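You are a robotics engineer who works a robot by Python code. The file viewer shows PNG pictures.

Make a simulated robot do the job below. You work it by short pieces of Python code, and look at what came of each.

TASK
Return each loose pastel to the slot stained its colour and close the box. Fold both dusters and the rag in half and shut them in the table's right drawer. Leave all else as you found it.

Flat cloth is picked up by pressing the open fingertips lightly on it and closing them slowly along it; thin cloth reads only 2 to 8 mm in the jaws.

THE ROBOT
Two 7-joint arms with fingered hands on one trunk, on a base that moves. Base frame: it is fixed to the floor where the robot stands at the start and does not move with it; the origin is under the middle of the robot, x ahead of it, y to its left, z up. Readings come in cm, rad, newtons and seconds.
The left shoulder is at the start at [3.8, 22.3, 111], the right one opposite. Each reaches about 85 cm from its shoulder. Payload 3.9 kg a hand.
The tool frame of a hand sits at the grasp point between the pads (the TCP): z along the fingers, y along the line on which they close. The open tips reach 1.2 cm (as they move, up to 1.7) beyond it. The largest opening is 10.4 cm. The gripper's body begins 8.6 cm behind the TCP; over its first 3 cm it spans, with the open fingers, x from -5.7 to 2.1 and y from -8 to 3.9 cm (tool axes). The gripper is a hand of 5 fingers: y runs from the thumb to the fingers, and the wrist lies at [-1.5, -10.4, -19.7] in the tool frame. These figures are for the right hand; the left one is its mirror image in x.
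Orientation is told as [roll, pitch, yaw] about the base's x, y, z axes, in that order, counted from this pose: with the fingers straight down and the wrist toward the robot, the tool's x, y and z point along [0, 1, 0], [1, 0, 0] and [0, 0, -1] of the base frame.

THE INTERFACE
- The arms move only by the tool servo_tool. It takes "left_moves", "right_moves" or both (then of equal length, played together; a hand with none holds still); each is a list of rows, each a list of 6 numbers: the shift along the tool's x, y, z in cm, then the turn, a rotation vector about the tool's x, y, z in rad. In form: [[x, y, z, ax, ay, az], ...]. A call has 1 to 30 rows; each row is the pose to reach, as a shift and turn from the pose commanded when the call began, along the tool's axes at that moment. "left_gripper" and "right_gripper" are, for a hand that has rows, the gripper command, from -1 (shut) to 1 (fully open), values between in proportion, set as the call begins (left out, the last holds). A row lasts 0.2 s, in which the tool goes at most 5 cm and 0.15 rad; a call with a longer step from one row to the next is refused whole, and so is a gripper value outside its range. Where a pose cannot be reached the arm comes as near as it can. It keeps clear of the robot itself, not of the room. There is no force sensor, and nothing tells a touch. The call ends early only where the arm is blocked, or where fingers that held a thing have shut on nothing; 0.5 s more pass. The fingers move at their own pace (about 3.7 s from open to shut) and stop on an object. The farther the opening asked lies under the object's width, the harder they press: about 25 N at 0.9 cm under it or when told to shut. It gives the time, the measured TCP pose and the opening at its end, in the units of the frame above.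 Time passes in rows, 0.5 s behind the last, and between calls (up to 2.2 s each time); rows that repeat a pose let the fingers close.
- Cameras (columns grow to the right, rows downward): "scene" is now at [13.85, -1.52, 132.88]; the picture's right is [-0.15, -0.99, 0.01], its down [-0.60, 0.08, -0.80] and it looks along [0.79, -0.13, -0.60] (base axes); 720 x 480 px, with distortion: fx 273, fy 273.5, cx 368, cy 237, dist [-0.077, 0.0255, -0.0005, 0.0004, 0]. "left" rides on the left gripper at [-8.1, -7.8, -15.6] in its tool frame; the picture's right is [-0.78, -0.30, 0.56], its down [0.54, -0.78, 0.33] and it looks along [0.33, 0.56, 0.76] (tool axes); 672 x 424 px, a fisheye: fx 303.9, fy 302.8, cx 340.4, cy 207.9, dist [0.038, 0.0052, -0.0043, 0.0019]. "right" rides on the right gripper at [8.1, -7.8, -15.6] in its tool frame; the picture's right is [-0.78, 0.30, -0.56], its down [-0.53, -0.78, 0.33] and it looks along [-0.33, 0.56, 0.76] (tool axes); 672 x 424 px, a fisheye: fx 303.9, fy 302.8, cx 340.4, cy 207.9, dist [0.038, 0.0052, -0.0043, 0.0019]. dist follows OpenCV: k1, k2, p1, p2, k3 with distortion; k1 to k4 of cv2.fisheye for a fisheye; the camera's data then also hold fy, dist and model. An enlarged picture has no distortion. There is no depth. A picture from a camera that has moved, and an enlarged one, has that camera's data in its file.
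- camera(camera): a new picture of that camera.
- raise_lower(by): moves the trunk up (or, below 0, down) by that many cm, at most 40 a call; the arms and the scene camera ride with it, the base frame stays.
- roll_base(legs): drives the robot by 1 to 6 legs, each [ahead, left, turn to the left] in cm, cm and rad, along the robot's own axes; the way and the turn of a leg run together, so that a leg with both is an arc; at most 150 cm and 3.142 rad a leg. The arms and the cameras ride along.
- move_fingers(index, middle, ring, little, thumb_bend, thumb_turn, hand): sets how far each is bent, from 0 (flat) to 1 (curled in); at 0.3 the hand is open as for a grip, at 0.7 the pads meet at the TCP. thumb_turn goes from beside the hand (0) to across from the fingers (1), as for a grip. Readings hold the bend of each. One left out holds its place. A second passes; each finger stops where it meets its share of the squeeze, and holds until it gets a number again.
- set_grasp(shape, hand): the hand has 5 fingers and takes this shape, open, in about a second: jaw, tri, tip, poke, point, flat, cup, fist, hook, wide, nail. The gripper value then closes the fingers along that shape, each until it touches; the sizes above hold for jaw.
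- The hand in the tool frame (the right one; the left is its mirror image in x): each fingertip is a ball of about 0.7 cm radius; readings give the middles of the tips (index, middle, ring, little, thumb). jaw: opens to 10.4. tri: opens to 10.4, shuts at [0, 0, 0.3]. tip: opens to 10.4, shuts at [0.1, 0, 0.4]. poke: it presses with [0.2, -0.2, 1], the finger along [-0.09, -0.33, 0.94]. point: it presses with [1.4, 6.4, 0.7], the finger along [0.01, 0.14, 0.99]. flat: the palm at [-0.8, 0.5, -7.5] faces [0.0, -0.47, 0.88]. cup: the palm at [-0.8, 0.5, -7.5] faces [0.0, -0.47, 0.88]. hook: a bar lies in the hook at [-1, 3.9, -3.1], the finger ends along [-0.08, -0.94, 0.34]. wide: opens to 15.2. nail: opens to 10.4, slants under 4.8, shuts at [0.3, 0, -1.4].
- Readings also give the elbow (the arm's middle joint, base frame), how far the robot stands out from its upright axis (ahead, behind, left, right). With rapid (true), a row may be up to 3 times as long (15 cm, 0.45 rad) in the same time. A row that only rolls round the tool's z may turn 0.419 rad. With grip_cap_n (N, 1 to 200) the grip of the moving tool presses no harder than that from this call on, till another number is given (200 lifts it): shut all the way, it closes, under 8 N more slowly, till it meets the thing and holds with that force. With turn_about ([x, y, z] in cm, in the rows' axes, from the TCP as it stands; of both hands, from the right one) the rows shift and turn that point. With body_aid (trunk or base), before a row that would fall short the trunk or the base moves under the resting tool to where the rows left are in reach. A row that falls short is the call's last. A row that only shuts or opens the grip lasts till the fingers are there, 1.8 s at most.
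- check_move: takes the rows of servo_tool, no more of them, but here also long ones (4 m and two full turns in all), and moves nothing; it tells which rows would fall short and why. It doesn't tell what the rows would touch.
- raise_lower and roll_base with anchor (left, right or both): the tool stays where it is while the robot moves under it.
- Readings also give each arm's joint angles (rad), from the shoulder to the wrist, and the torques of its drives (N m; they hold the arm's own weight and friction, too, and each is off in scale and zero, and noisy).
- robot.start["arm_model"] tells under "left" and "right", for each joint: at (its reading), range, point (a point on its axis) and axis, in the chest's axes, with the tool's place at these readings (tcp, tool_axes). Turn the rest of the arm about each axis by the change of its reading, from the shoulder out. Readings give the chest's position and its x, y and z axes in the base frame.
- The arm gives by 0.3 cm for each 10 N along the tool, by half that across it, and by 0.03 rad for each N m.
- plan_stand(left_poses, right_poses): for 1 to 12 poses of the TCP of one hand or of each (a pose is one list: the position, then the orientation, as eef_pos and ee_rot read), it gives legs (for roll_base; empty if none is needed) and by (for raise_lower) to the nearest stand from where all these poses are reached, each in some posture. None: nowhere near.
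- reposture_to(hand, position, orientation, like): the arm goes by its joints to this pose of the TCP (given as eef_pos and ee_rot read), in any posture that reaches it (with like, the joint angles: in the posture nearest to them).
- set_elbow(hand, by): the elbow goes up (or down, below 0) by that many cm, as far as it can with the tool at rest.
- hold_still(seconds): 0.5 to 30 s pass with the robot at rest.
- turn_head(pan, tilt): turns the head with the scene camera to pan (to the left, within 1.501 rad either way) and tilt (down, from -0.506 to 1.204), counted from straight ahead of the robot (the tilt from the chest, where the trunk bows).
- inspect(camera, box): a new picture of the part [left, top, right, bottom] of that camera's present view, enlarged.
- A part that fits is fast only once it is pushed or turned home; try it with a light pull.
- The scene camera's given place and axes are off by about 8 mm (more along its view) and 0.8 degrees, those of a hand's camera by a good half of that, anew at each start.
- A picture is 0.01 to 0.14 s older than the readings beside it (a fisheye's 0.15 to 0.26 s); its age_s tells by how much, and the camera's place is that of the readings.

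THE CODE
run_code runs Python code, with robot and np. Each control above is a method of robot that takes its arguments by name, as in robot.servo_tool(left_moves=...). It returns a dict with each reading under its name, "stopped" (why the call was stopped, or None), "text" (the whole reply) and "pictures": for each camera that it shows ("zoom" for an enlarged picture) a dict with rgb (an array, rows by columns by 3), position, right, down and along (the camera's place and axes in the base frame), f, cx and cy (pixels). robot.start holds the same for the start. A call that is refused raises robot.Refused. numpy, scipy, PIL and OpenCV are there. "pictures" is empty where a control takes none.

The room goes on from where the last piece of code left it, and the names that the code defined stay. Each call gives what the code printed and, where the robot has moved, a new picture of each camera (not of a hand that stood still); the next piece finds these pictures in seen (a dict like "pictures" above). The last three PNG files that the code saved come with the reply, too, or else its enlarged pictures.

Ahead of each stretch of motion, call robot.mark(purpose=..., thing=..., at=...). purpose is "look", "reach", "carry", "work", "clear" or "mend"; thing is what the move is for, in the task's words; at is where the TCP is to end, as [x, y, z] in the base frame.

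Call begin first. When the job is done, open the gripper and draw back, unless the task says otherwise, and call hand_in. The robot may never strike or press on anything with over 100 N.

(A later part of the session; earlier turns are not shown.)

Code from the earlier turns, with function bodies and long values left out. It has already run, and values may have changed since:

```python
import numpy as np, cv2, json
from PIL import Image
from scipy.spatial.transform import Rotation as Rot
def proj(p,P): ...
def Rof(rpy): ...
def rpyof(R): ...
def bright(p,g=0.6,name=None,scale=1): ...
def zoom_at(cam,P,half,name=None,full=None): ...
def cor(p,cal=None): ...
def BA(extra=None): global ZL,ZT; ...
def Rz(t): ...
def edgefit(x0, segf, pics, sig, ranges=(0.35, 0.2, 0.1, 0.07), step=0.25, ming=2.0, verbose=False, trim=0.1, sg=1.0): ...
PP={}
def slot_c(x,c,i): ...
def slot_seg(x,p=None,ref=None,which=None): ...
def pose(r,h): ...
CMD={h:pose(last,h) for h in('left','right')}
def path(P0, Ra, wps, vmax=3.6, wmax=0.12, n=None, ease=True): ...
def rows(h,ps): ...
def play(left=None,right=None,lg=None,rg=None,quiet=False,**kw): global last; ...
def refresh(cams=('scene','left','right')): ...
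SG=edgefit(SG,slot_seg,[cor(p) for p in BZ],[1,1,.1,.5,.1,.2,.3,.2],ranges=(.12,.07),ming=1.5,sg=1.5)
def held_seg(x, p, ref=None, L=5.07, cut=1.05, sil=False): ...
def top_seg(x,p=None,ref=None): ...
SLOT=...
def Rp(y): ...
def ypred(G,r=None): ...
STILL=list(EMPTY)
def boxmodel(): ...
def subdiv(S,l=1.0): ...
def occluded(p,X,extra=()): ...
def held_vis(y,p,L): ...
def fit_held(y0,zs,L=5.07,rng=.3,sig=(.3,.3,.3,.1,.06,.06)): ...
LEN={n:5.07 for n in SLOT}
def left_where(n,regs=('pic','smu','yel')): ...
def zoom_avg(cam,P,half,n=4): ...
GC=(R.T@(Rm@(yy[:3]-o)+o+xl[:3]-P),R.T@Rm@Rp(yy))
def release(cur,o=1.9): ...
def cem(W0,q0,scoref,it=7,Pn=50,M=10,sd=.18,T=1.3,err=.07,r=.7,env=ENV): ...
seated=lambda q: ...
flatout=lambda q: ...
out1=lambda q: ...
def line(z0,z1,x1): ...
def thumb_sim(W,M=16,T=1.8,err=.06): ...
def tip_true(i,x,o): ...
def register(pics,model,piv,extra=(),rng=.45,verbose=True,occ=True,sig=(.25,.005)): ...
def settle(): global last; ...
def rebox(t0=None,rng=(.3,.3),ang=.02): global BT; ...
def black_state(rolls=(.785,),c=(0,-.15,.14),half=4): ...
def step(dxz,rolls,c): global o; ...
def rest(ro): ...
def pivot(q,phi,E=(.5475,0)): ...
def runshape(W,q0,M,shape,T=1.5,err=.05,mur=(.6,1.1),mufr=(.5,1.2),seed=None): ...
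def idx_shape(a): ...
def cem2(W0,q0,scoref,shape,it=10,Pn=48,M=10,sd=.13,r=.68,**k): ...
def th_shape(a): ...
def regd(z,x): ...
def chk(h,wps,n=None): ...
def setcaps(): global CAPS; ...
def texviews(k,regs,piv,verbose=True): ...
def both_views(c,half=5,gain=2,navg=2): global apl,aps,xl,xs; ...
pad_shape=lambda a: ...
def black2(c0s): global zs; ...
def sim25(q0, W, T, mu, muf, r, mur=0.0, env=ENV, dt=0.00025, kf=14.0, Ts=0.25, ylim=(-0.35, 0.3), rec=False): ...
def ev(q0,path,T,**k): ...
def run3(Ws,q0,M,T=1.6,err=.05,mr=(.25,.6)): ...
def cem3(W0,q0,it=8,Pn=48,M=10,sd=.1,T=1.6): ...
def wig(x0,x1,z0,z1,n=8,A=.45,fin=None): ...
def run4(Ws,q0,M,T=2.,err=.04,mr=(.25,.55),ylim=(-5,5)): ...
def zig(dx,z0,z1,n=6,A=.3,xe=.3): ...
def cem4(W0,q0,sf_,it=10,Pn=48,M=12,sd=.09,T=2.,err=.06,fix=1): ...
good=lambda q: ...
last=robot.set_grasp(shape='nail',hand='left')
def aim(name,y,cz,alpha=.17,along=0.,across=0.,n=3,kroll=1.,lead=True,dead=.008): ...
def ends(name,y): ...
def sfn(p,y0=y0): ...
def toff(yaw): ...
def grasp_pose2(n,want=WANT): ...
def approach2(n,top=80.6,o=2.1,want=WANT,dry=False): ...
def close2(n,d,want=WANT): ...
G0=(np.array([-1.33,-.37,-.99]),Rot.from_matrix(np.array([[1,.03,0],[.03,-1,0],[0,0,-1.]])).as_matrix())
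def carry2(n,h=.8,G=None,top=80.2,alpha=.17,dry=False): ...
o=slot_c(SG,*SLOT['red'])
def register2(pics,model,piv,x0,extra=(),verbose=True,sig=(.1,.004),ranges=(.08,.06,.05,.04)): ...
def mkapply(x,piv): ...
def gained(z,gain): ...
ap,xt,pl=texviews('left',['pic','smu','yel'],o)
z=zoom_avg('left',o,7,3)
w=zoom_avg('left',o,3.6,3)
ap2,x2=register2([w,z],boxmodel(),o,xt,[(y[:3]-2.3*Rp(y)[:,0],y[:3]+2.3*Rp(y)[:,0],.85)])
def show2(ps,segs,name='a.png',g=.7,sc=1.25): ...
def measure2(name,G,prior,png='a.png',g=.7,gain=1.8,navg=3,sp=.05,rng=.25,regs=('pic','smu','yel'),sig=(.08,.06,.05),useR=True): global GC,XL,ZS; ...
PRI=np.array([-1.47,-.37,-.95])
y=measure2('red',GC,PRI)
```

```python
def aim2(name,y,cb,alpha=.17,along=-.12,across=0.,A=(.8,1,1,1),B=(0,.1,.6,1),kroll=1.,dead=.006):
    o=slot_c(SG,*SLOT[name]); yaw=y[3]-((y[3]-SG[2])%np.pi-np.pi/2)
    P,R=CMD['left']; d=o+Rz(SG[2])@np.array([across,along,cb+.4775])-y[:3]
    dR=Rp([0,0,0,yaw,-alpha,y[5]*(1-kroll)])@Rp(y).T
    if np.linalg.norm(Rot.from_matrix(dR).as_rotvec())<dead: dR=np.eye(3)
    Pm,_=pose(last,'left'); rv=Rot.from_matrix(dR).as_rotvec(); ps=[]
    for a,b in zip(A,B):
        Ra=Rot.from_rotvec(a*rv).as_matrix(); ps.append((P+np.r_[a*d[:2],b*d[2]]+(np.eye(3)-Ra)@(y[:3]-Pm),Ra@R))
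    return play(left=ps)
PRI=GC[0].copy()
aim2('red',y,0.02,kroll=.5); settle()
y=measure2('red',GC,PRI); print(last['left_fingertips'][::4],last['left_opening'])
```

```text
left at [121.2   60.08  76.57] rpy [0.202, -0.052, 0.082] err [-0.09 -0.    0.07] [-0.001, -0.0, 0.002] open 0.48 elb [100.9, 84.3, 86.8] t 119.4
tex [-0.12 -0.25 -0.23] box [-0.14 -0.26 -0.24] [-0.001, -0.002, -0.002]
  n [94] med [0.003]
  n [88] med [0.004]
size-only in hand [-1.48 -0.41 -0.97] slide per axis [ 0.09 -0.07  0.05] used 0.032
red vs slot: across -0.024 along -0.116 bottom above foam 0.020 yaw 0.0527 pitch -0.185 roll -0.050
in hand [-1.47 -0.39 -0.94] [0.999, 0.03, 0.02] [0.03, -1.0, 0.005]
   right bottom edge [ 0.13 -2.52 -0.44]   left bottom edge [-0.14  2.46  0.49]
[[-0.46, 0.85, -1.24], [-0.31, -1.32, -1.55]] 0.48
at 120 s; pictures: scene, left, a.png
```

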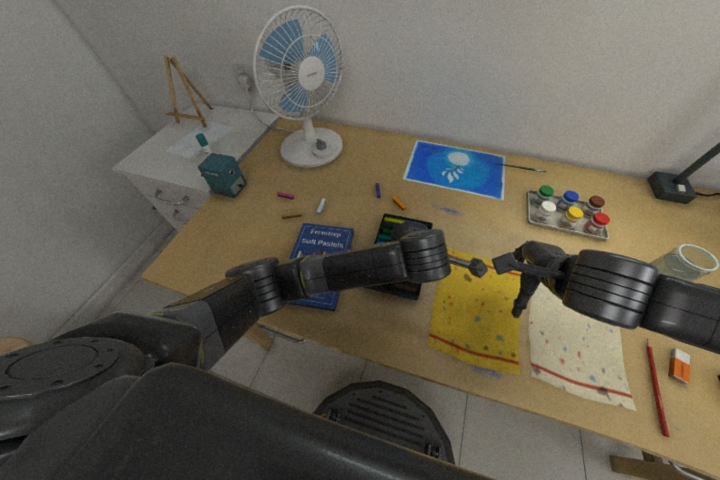

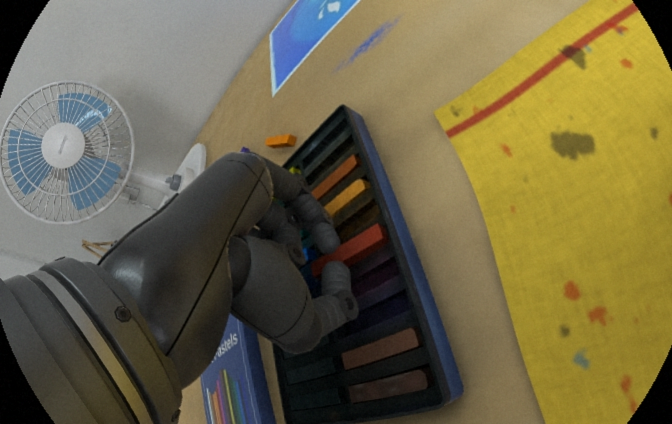

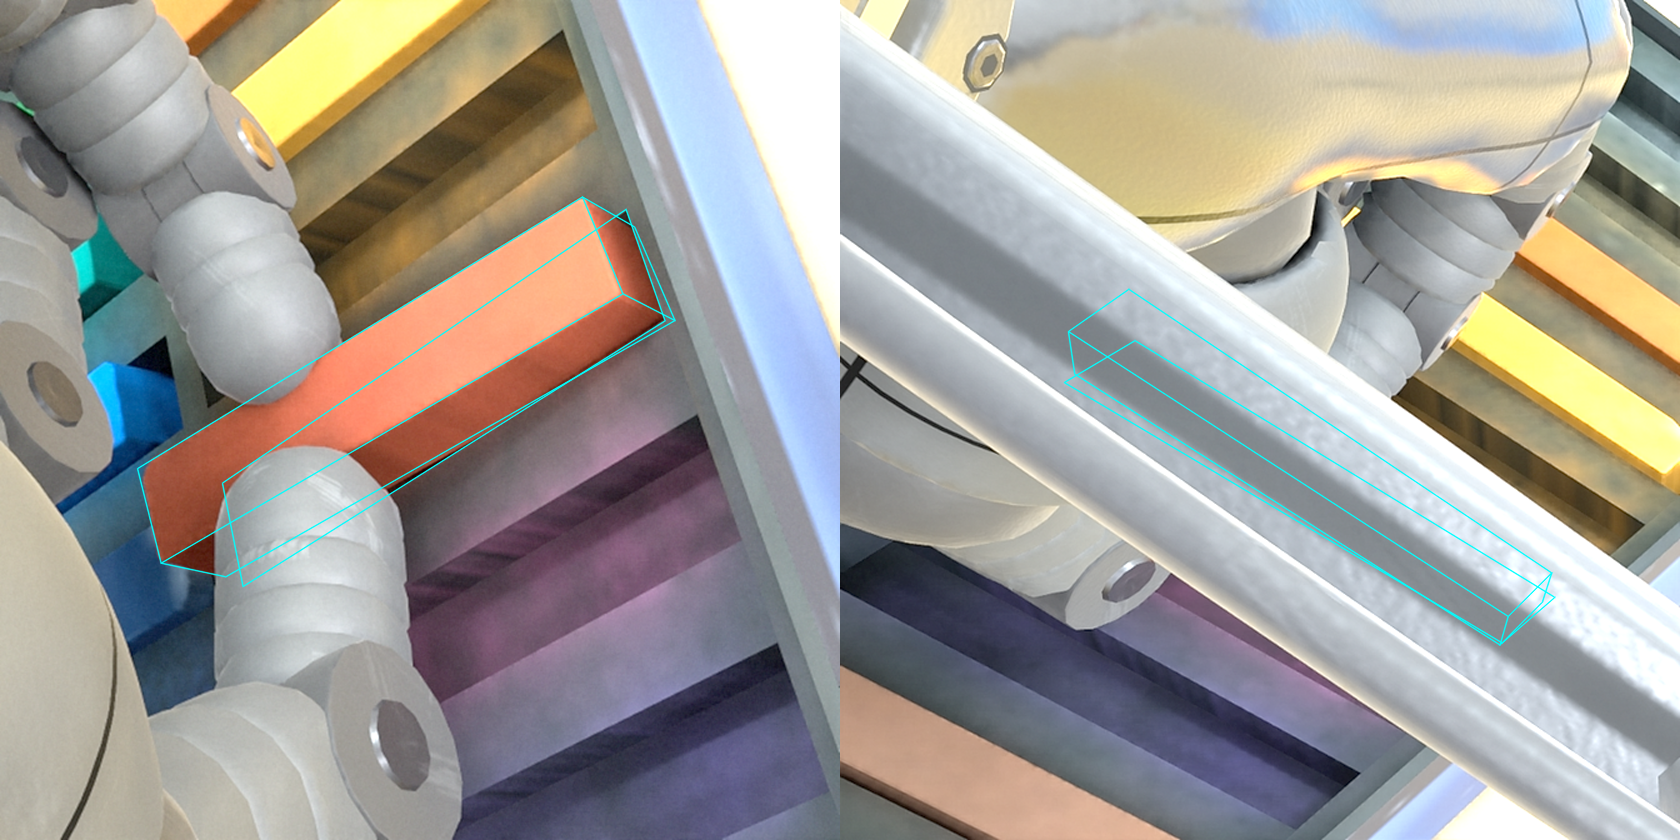

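```python
def fit_above(y0,zs,L,s=1.013,zmin=None,sig=(.1,.1,.1,.08,.03,.05)):
    y0=np.array(y0,float); loc={}; zmin=SG[3]+.06 if zmin is None else zmin
    for p in zs:
        S=subdiv(held_seg(y0,p,y0,L=L,cut=0),.5); v=held_vis(y0,p,L)&(S[:,:,2].min(1)>zmin); loc[id(p)]=((S[v]-y0[:3])@Rp(y0))*s
    segf=lambda y,p,ref:loc[id(p)]@Rp(y).T+y[:3]
    y=edgefit(y0,segf,zs,sig,ranges=(.12,.08,.06,.05),step=.12,ming=1.5,sg=1.3,verbose=True)
    return y,lambda p:list(segf(y,p,y))
for yw in (0,.05):
    y0=y.copy(); y0[3]=SG[2]+np.pi/2+yw; y0[5]=-.01
    y2,sf=fit_above(y0,ZS[:1],5.07)
    o=slot_c(SG,*SLOT['red']); print(Rz(SG[2]).T@(y2[:3]-o),y2[3]-SG[2]-np.pi/2,y2[4:].round(3).tolist()); ends('red',y2)
z=gained(mkapply(XL,o)(zoom_avg('left',o+[0,-1,.3],2.4,4)),2)
show2([ZS[0],z],lambda p:sf(p)+slot_seg(SG,which=[SLOT['red']]))
```

```text
n [72] med [0.001]
[-0.05 -0.14  0.51] 0.03617656744531228 [-0.16, -0.02]
   right bottom edge [ 0.05 -2.56 -0.36]   left bottom edge [-0.13  2.44  0.44]
  n [71] med [0.001]
[-0.05 -0.14  0.51] 0.03630643116870824 [-0.16, -0.021]
   right bottom edge [ 0.05 -2.56 -0.36]   left bottom edge [-0.13  2.44  0.44]
Traceback (most recent call last):
  File "code106", line 24, in show2
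    for a,b in (segs(p) if callable(segs) else segs):
                ~~~~^^^
  File "code110", line 13, in <lambda>
    show2([ZS[0],z],lambda p:sf(p)+slot_seg(SG,which=[SLOT['red']]))
                             ~~^^^
  File "code110", line 7, in <lambda>
    return y,lambda p:list(segf(y,p,y))
                           ~~~~^^^^^^^
  File "code110", line 5, in <lambda>
    segf=lambda y,p,ref:loc[id(p)]@Rp(y).T+y[:3]
                        ~~~^^^^^^^
KeyError: 139694619110848
at 120 s; pictures: 1209_zoom.png, 1210_zoom.png, 1211_zoom.png
```

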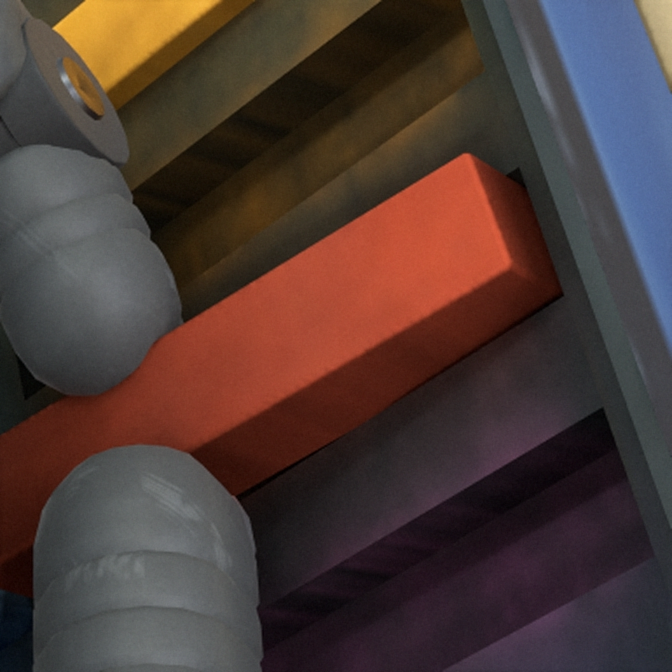

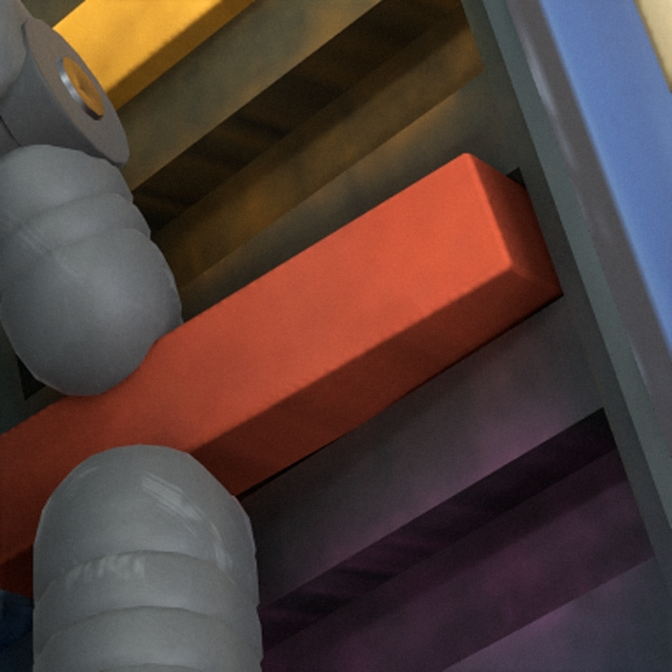

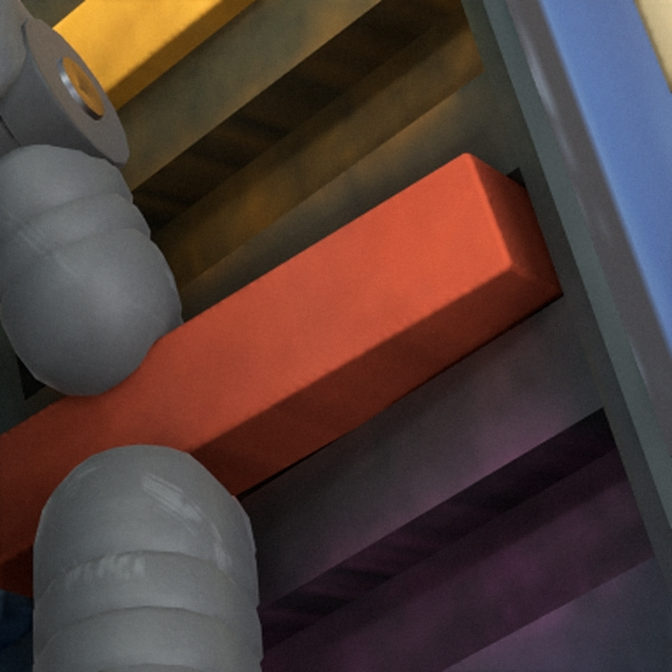

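```python
aim2('red',y2,-.13,alpha=.16,along=-.13,A=(1,1),B=(.3,1),kroll=.5)
release('red',1.6); settle()
def seat2(n,gain=2,g=.7):
    global XL
    refresh(); setcaps(); o=slot_c(SG,*SLOT[n]); _,xt,_=texviews('left',('pic','smu','yel'),o,verbose=False)
    z=zoom_avg('left',o,4,2); w=zoom_avg('left',o,7,2); ex=[(o+[0,-2.3,.2],o+[0,2.3,.2],.85)]
    ap,x=register2([z,w],boxmodel(),o,xt,ex,verbose=False); XL=x; print('tex',xt[:3],'box',x[:3],x[3:].round(3).tolist())
    top=top_seg(np.r_[o+[0,0,.27],SG[2]+np.pi/2,5.1])
    show2([gained(ap(z),gain),gained(cor(zoom_avg('right',o,4,2)),gain)],list(top),'a.png',g)
seat2('red')
```

```text
left at [121.3   60.05  76.46] rpy [0.201, -0.042, 0.045] err [-0.08 -0.04  0.12] [-0.003, -0.001, -0.001] open 0.48 elb [100.9, 84.7, 86.9] t 120.6
left at [121.32  60.04  78.37] rpy [0.202, -0.042, 0.047] err [-0.06 -0.05  0.03] [-0.002, -0.001, 0.001] open 1.63 elb [101.5, 84.3, 87.4] t 122.6
tex [-0.12 -0.25 -0.2 ] box [-0.16 -0.28 -0.17] [-0.003, -0.0, -0.001]
at 123 s; pictures: scene, left, a.png
```

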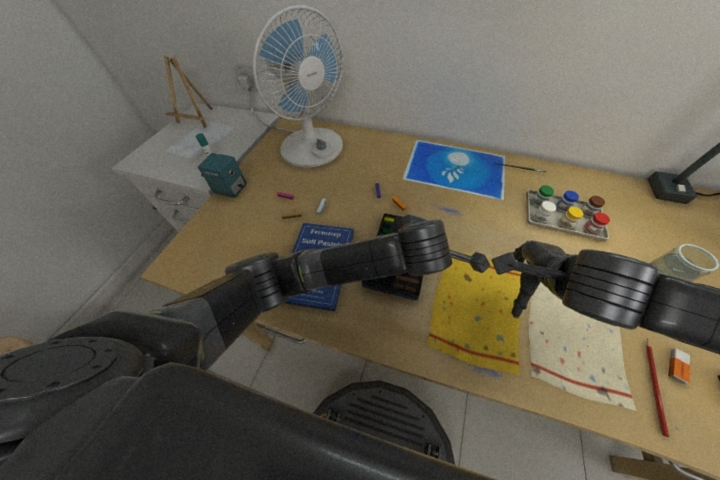

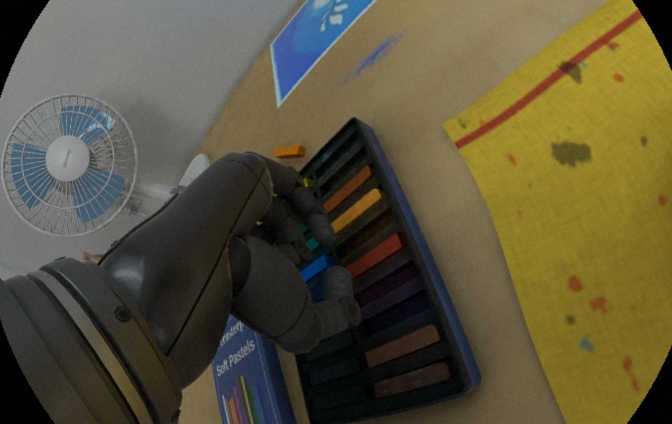

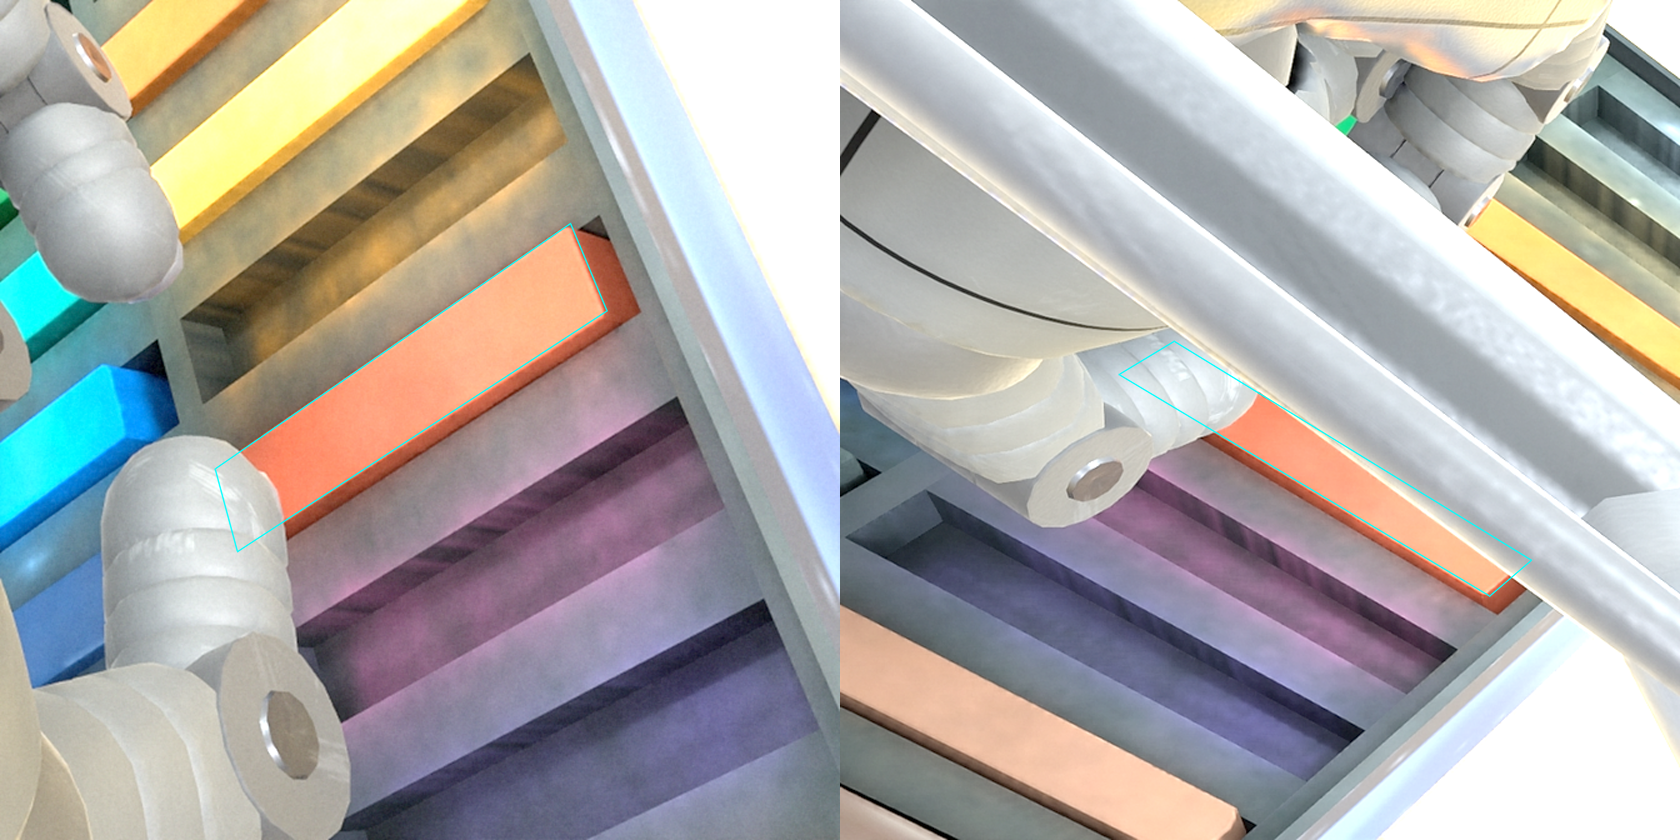

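```python
STILL.remove(SLOT['red'])
def toff(yaw,x=114): return np.array([.045-.019*(x-114),-.15,.18])+Rz(yaw)@np.array([.215,.345,0])
ERR=np.array([-.07,0.,.06]); WANT=np.array([-1.3,-.3,-1.02])
def grasp_pose2(n,want=None):
    want=WANT if want is None else want
    x=PP[n]; yw=(x[2]-np.pi/2+.035+np.pi/2+.2)%np.pi-np.pi/2-.2; R=Rof([0,0,yw])
    c=np.array([x[0],x[1],ZT+.4775]); return c-R@want-toff(yw,x[0])-ERR,R
print(approach2('orange',want=WANT,dry=True))
r=approach2('orange',want=WANT); settle()
d=left_where('orange',regs=('pic','smu','yel')); print('want',WANT, last['left_fingertips'][::4])
z=zoom_at('left',[PP['orange'][0],PP['orange'][1],75.8],5); zr=zoom_avg('right',[127,58.8,77],4,4)
Image.fromarray(np.hstack([bright(z,.7),bright(gained(zr,2),.8)])).save('a.png')
```

```text
[139.14  66.4   74.59] 13
every row is in reach
left fingertips at the last pose, as now bent (base frame): [[140.2, 65.2, 76.0], [139.3, 67.4, 79.4], [140.0, 68.8, 80.2], [140.7, 69.8, 80.9], [137.6, 67.1, 76.2]]
left at [139.02  66.45  74.68] rpy [0.0, 0.004, -0.653] err [-0.12  0.05  0.09] [0.002, 0.003, 0.005] open 2.01 elb [104.9, 88.4, 92.9] t 126.0
pic 27 [-0.36  0.21]; smu 5 [-0.13  0.18]; yel 4 [0.06 0.24]; texreg [ 0.    0.01 -0.16] [0.0016, 0.0003, 0.001] med 0.012
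orange in tool [-1.3  -0.27 -0.98]
want [-1.3  -0.3  -1.02] [[-0.32, 1.75, -1.27], [-0.39, -1.82, -1.48]]
at 127 s; pictures: scene, left, a.png
```

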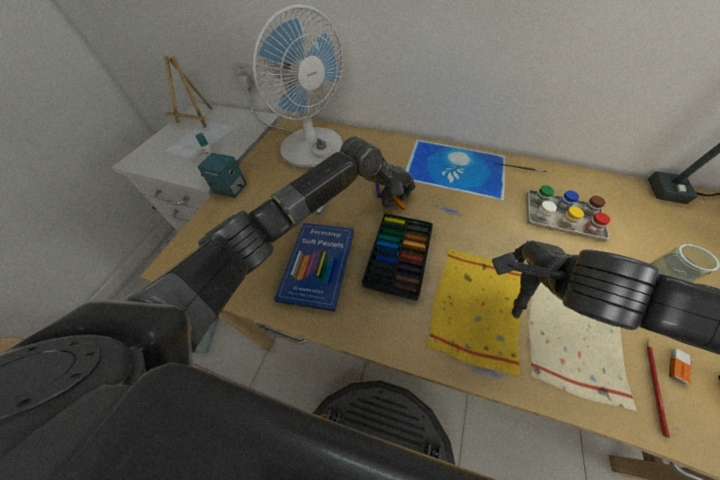

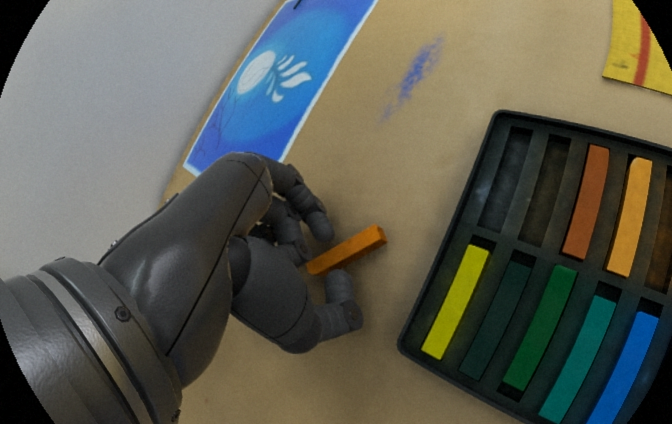

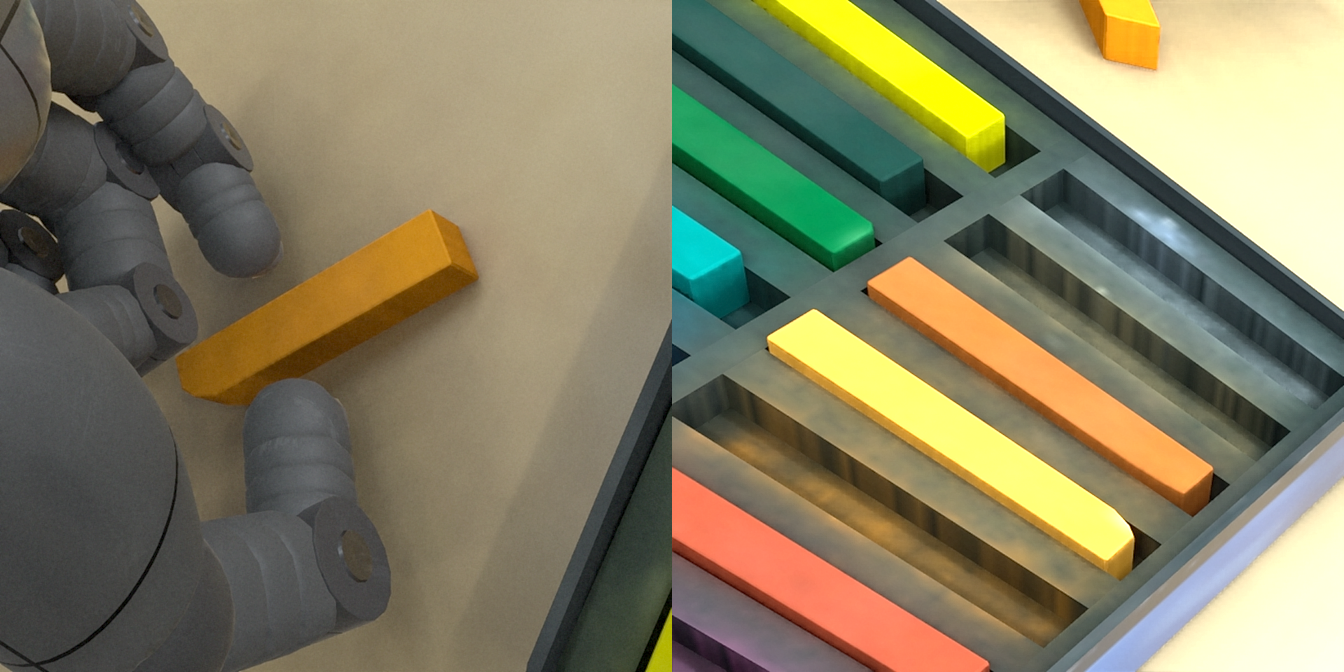

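```python
def mkG(c,yaw=.04,pit=.015,rol=.027):
    M=np.array([[1,yaw,pit],[yaw,-1,rol],[pit,-rol,-1.]]); M[:,2]=np.cross(M[:,0],M[:,1]); U,_,V=np.linalg.svd(M); return (np.array(c,float),U@V)
def carry2(n,G,h=.68,top=80.2,alpha=.17,dry=False,along=-.12):
    P,R=CMD['left']; o=slot_c(SG,*SLOT[n])
    Rt=Rp([0,0,0,SG[2]+np.pi/2,-alpha,0])@G[1].T; Pt=o+[0,along,.4775+h]-Rt@G[0]-np.array([.16-.019*(o[0]-121),.27,.18])-np.array([-.08,-.04,.1])
    ps=[(P+[0,0,d],R) for d in(.6,1.4,2.4)]
    Rm=lambda a:Rot.from_rotvec(a*Rot.from_matrix(Rt@R.T).as_rotvec()).as_matrix()@R
    u=(Pt-P)*[1,1,0]; u/=np.linalg.norm(u)
    ps+=path(P+[0,0,2.4],R,[(P+u*1.0+[0,0,4.4],Rm(.05)),(np.r_[((P+Pt)/2)[:2],top],Rm(.55)),(Pt-u*.7+[0,0,1.3],Rt),(Pt,Rt)],3.2,.12)
    if dry: print(Pt,rpyof(Rt),len(ps)); return robot.check_move(left_moves=rows('left',ps))['text']
    robot.mark(purpose='carry',thing=n+' pastel',at=(Pt-[0,0,h]).tolist())
    r=play(left=ps); print(r['left_fingertips'][::4])
op=close2('orange',d,WANT)
PRI=np.array([d[0],-.37,d[2]]); G=mkG(PRI); LEN['orange']=5.07
assert .35<op<1.1
print(carry2('orange',G,dry=True))
carry2('orange',G); settle()
y=measure2('orange',G,PRI,gain=1.5)
```

```text
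left at [139.02  66.43  74.71] rpy [0.0, 0.002, -0.653] err [-0.12  0.03  0.12] [0.001, 0.002, 0.005] open 0.58 elb [104.9, 88.4, 92.9] t 128.1
[[-0.42, 0.87, -1.28], [-0.3, -1.31, -1.55]]
[123.3   59.93  77.08] [ 0.18 -0.03  0.04] 16
every row is in reach
left fingertips at the last pose, as now bent (base frame): [[124.1, 59.3, 78.4], [122.6, 59.8, 82.5], [122.2, 61.1, 83.5], [122.1, 62.2, 84.3], [121.9, 59.3, 78.6]]
left at [123.22  59.91  77.18] rpy [0.181, -0.031, 0.044] err [-0.08 -0.02  0.1 ] [-0.003, 0.003, -0.001] open 0.48 elb [101.8, 84.5, 87.7] t 131.6
[[-0.39, 0.77, -1.33], [-0.3, -1.31, -1.55]]
tex [-0.1  -0.26 -0.21] box [-0.13 -0.27 -0.2 ] [-0.002, -0.003, -0.002]
  n [85] med [0.001]
  n [95] med [0.001]
size-only in hand [-1.38 -0.56 -1.16] slide per axis [0.2  0.46 0.22] used 0.250
orange vs slot: across -0.037 along -0.079 bottom above foam 0.701 yaw 0.0076 pitch -0.207 roll 0.002
in hand [-1.28 -0.46 -0.95] [0.999, 0.034, -0.023] [0.033, -0.999, -0.025]
   right bottom edge [-0.02 -2.46  0.19]   left bottom edge [-0.06  2.5   1.23]
at 132 s; pictures: scene, left, a.png
```

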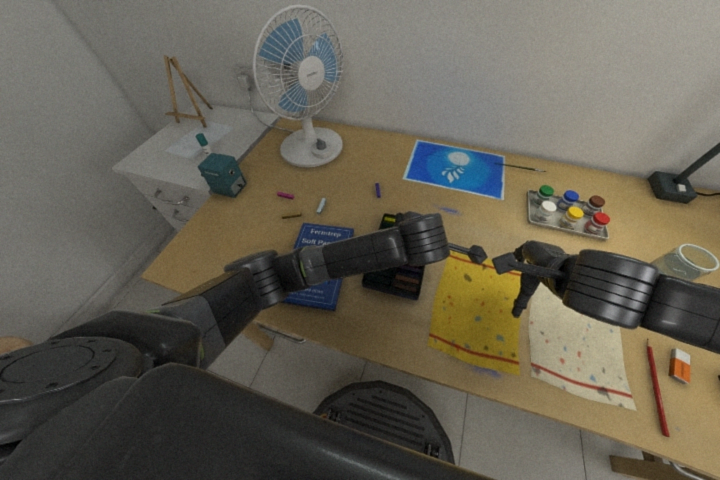

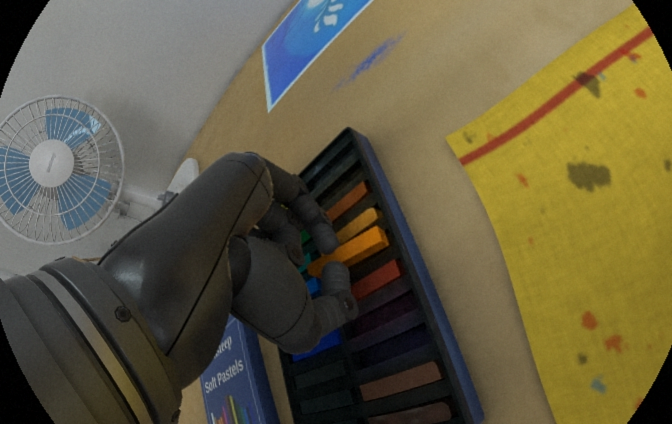

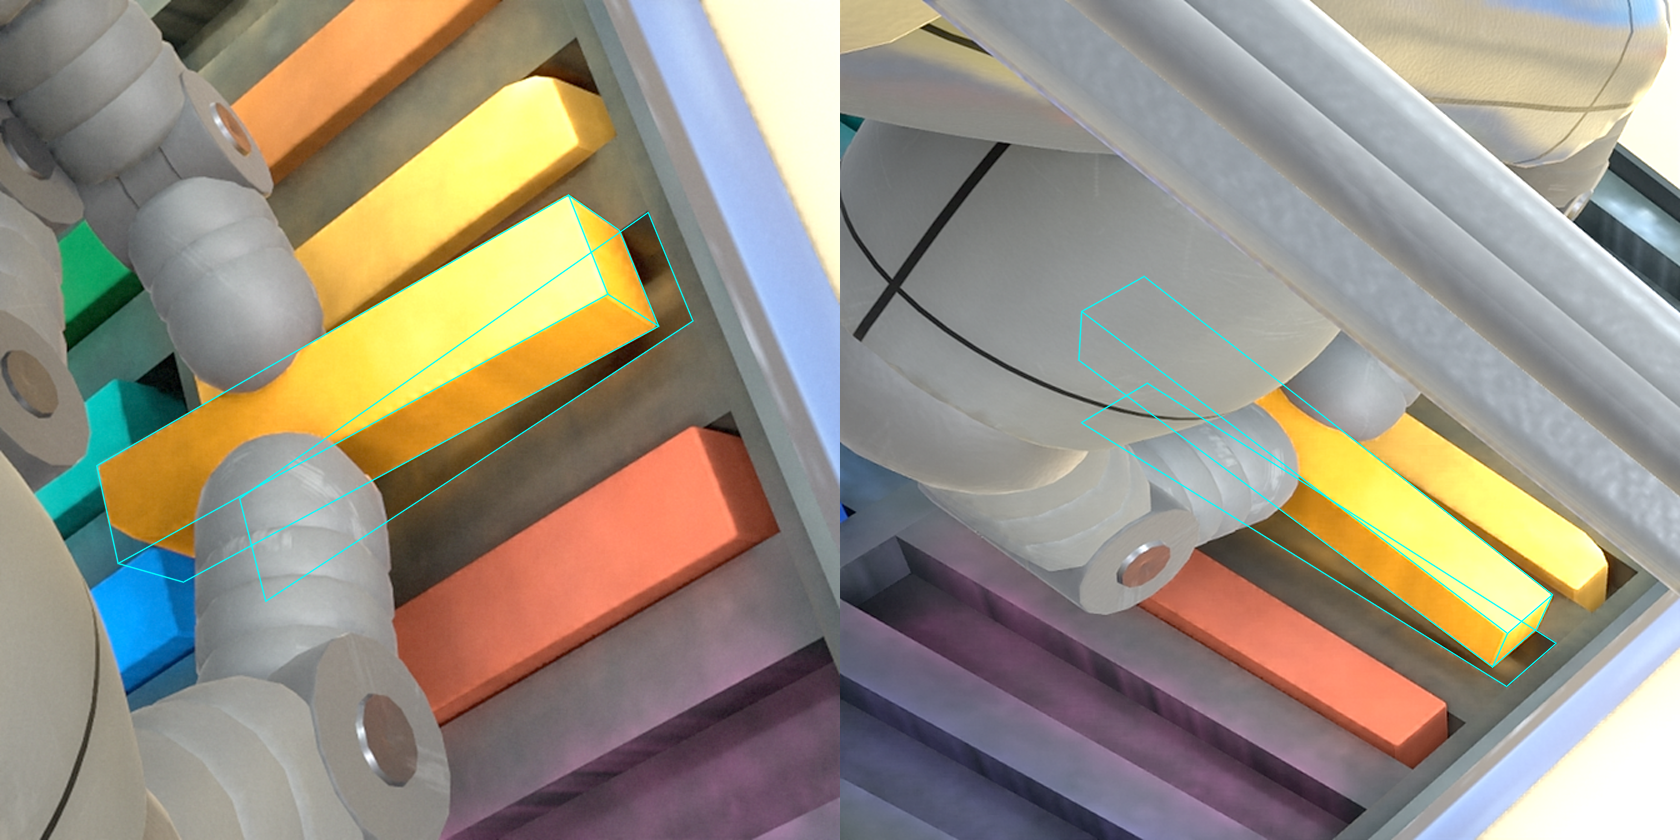

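```python
def check_in(name,G,gain=1.5,png='a.png',g=.7,regs=('pic','smu','yel')):
    global ZS,XL
    refresh(); setcaps(); o=slot_c(SG,*SLOT[name]); y0=ypred(G); _,xt,_=texviews('left',regs,o,verbose=False)
    ax=Rp(y0)[:,0]; ex=[(y0[:3]-2.3*ax,y0[:3]+2.3*ax,.85)]
    z=zoom_avg('left',(y0[:3]+o)/2,3.6,3); w=zoom_avg('left',o,7,2)
    ap,x=register2([z,w],boxmodel(),o,xt,ex,verbose=False); XL=x; z=gained(ap(z),gain); print('tex',xt[:3],'box',x[:3])
    Rm=Rot.from_rotvec(x[3:]).as_matrix(); y0[:3]=Rm.T@(y0[:3]-o-x[:3])+o; y0[3:]=Rot.from_matrix(Rm.T@Rp(y0)).as_euler('xyz')[::-1]
    y,sf=fit_above(y0,[z],LEN[name],sig=(.06,.06,.06,.08,.08,.05)); S=sf(z)
    for nm,v in(('pred',y0),('fit',y)):
        d=Rz(SG[2]).T@(v[:3]-o); print(nm,'across %.3f along %.3f bottom %.3f yaw %.3f pitch %.3f roll %.3f'%(d[0],d[1],d[2]-.4775,(v[3]-SG[2])%np.pi-np.pi/2,v[4],v[5]))
    ends(name,y); ZS=[z,gained(cor(zoom_avg('right',o,3.6,2)),gain)]
    show2(ZS,S+slot_seg(SG,which=[SLOT[name]]),png,g)
    P,R=pose(last,'left')
    for i in (0,4): print(i,Rz(SG[2]).T@(P-x[:3]+R@(np.array(last['left_fingertips'][i])+[-.18,-.15,.085])-o),end='; ')
    return y
aim2('orange',y,0.0,alpha=.205,A=(1,1,1),B=(.15,.65,1),dead=.012); settle()
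y2=check_in('orange',GC)
```

```text
left at [123.28  59.92  76.42] rpy [0.181, -0.031, 0.044] err [-0.05  0.03  0.04] [-0.003, 0.003, -0.001] open 0.48 elb [101.5, 84.5, 87.4] t 133.0
tex [-0.08 -0.24 -0.22] box [-0.12 -0.25 -0.21]
  n [59] med [0.002]
pred across -0.012 along -0.088 bottom -0.058 yaw 0.008 pitch -0.206 roll 0.003
fit across -0.010 along -0.095 bottom -0.032 yaw 0.008 pitch -0.204 roll 0.005
   right bottom edge [ 0.01 -2.48 -0.54]   left bottom edge [-0.03  2.48  0.49]
0 [1.03 0.6  0.87]; 4 [-1.06  0.58  1.03];
at 134 s; pictures: scene, left, a.png
```

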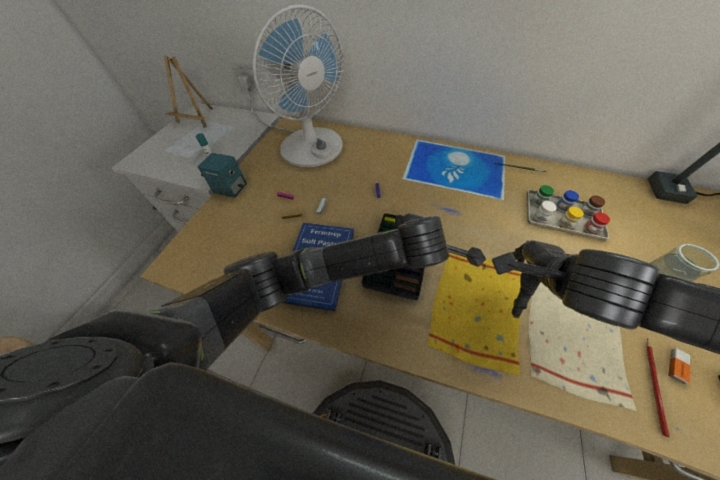

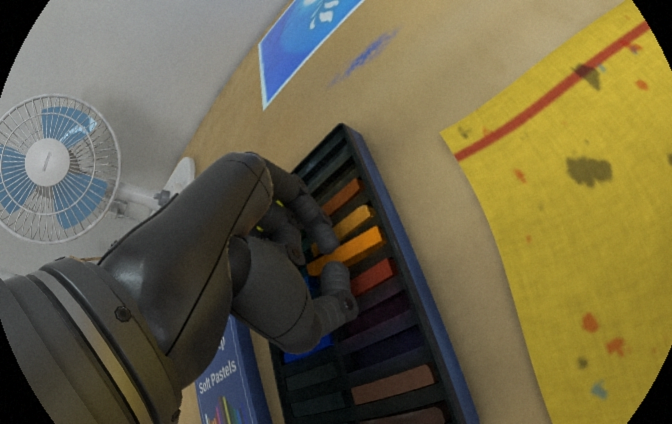

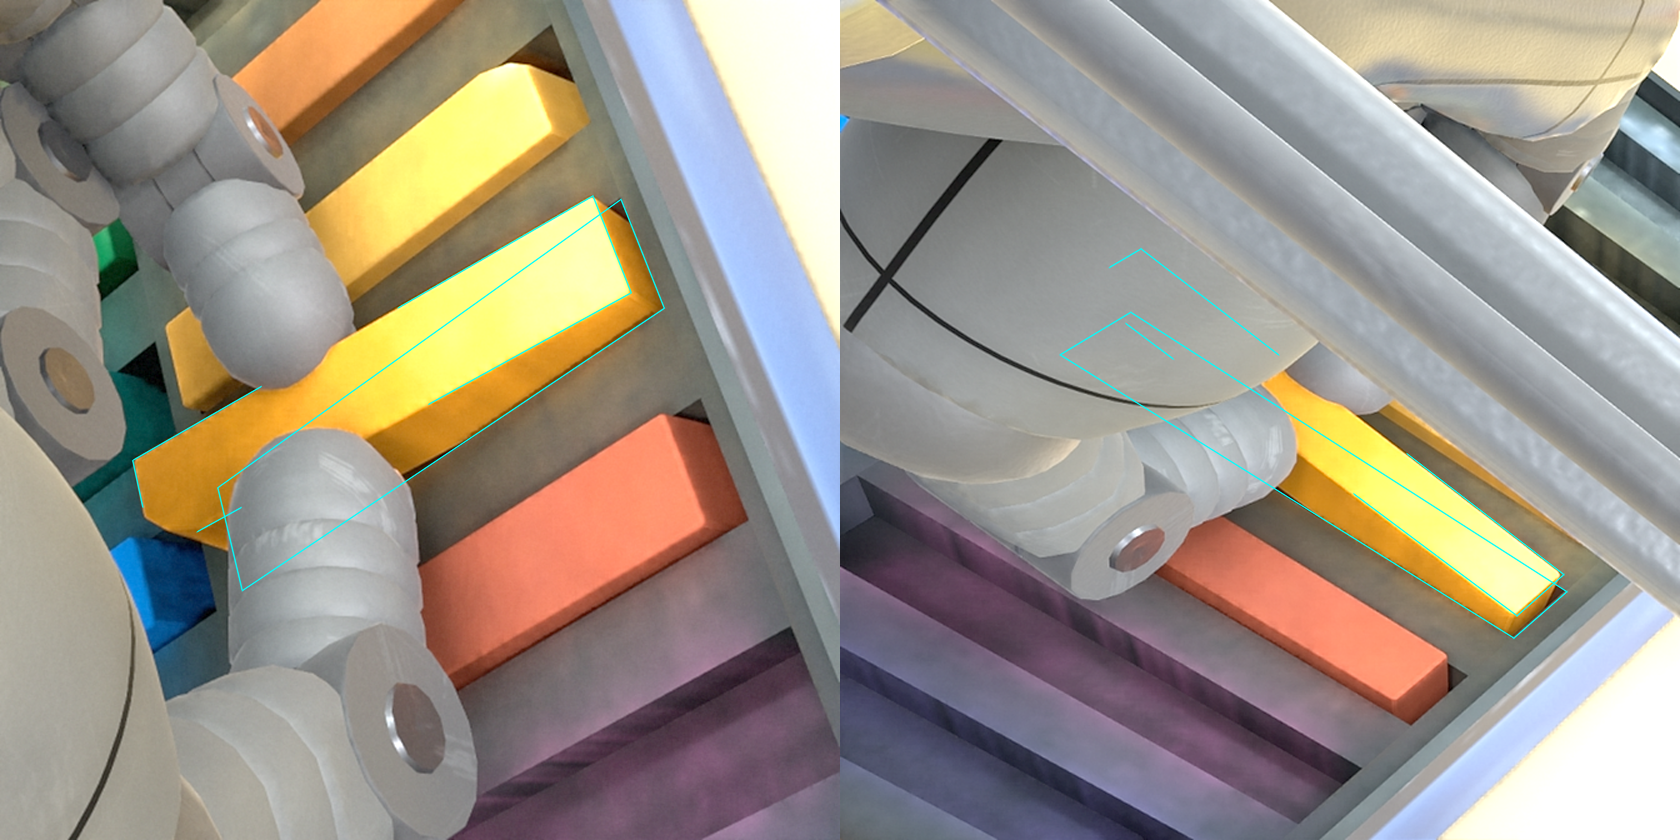

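```python
release('orange',1.45)
refresh(); o=slot_c(SG,*SLOT['orange'])
show2([gained(cor(zoom_avg('right',o,4,2)),1.5)],list(top_seg(np.r_[o+[0,0,.27],SG[2]+np.pi/2,5.1])))
print(approach2('violet',want=WANT,dry=True))
```

```text
left at [123.27  59.84  78.47] rpy [0.18, -0.031, 0.044] err [-0.06 -0.05  0.09] [-0.004, 0.003, -0.001] open 1.5 elb [102.4, 84.4, 88.2] t 135.6
[142.69  72.73  74.59] 19
every row is in reach
left fingertips at the last pose, as now bent (base frame): [[142.9, 71.3, 76.1], [143.3, 73.5, 79.5], [144.6, 74.4, 80.3], [145.7, 75.0, 80.9], [141.7, 74.0, 76.2]]
at 136 s; pictures: scene, left, a.png
```

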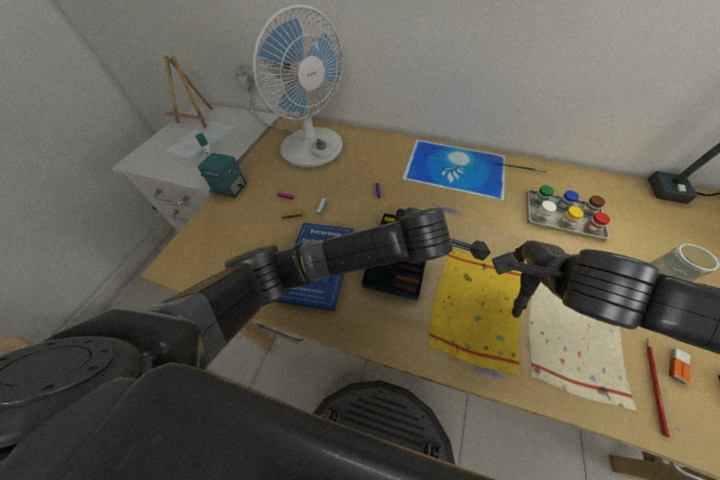

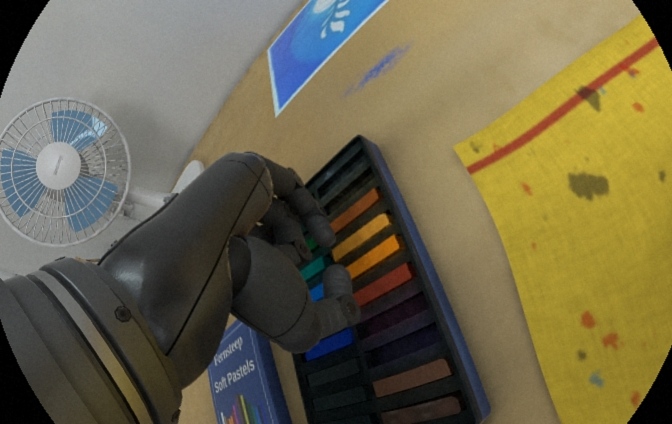

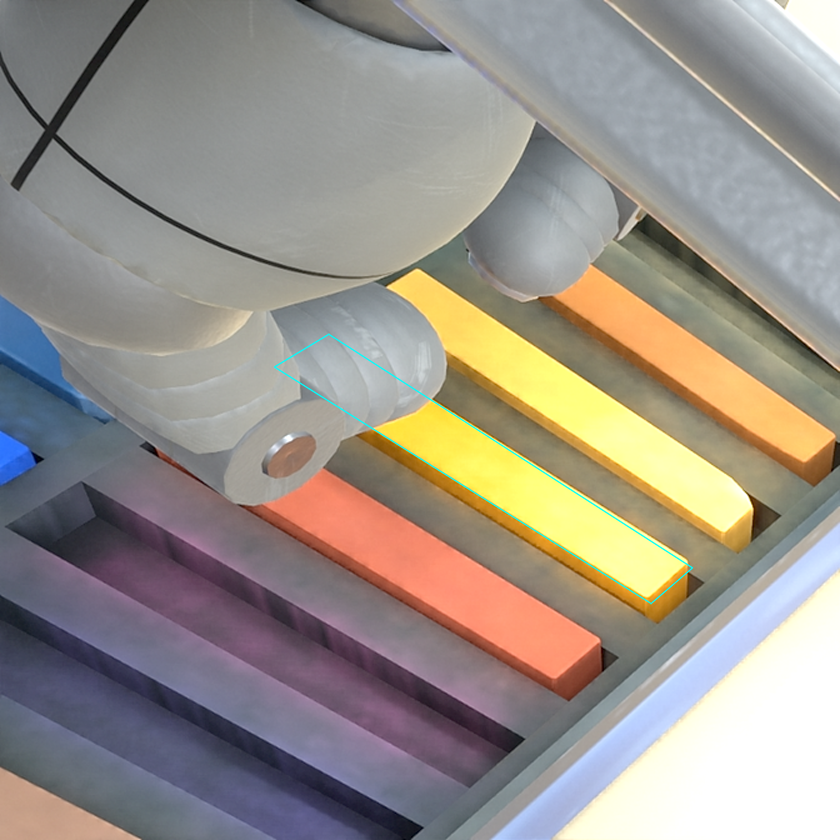

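```python
STILL.remove(SLOT['orange'])
r=approach2('violet',want=WANT); settle()
d=left_where('violet',regs=('pic','smu','yel','dot')); print('want',WANT, last['left_fingertips'][::4], last['chest position'], last['left_joint angles'])
z=zoom_at('left',[PP['violet'][0],PP['violet'][1],75.8],5); zr=zoom_avg('right',[122,61,77],9,2)
Image.fromarray(np.hstack([bright(z,.7),bright(gained(zr,1.5),.8)])).save('a.png')
```

```text
left at [142.62  72.79  74.64] rpy [0.0, 0.0, -1.164] err [-0.07  0.06  0.05] [0.0, 0.0, 0.004] open 2.04 elb [109.8, 83.8, 99.4] t 139.7
pic 27 [-0.31  0.71]; smu 5 [-0.08  0.64]; dot 4 [0.09 0.34]; texreg [ 0.04  0.32 -0.15] [0.0025, 0.001, 0.0005] med 0.017
violet in tool [-1.31 -0.39 -1.04]
want [-1.3  -0.3  -1.02] [[-0.35, 1.74, -1.36], [-0.25, -1.79, -1.46]] [75.6, 55.59, 111.25] [1.258, 0.236, -0.778, 0.419, 1.407, -1.19, -1.244]
at 140 s; pictures: scene, left, a.png
```

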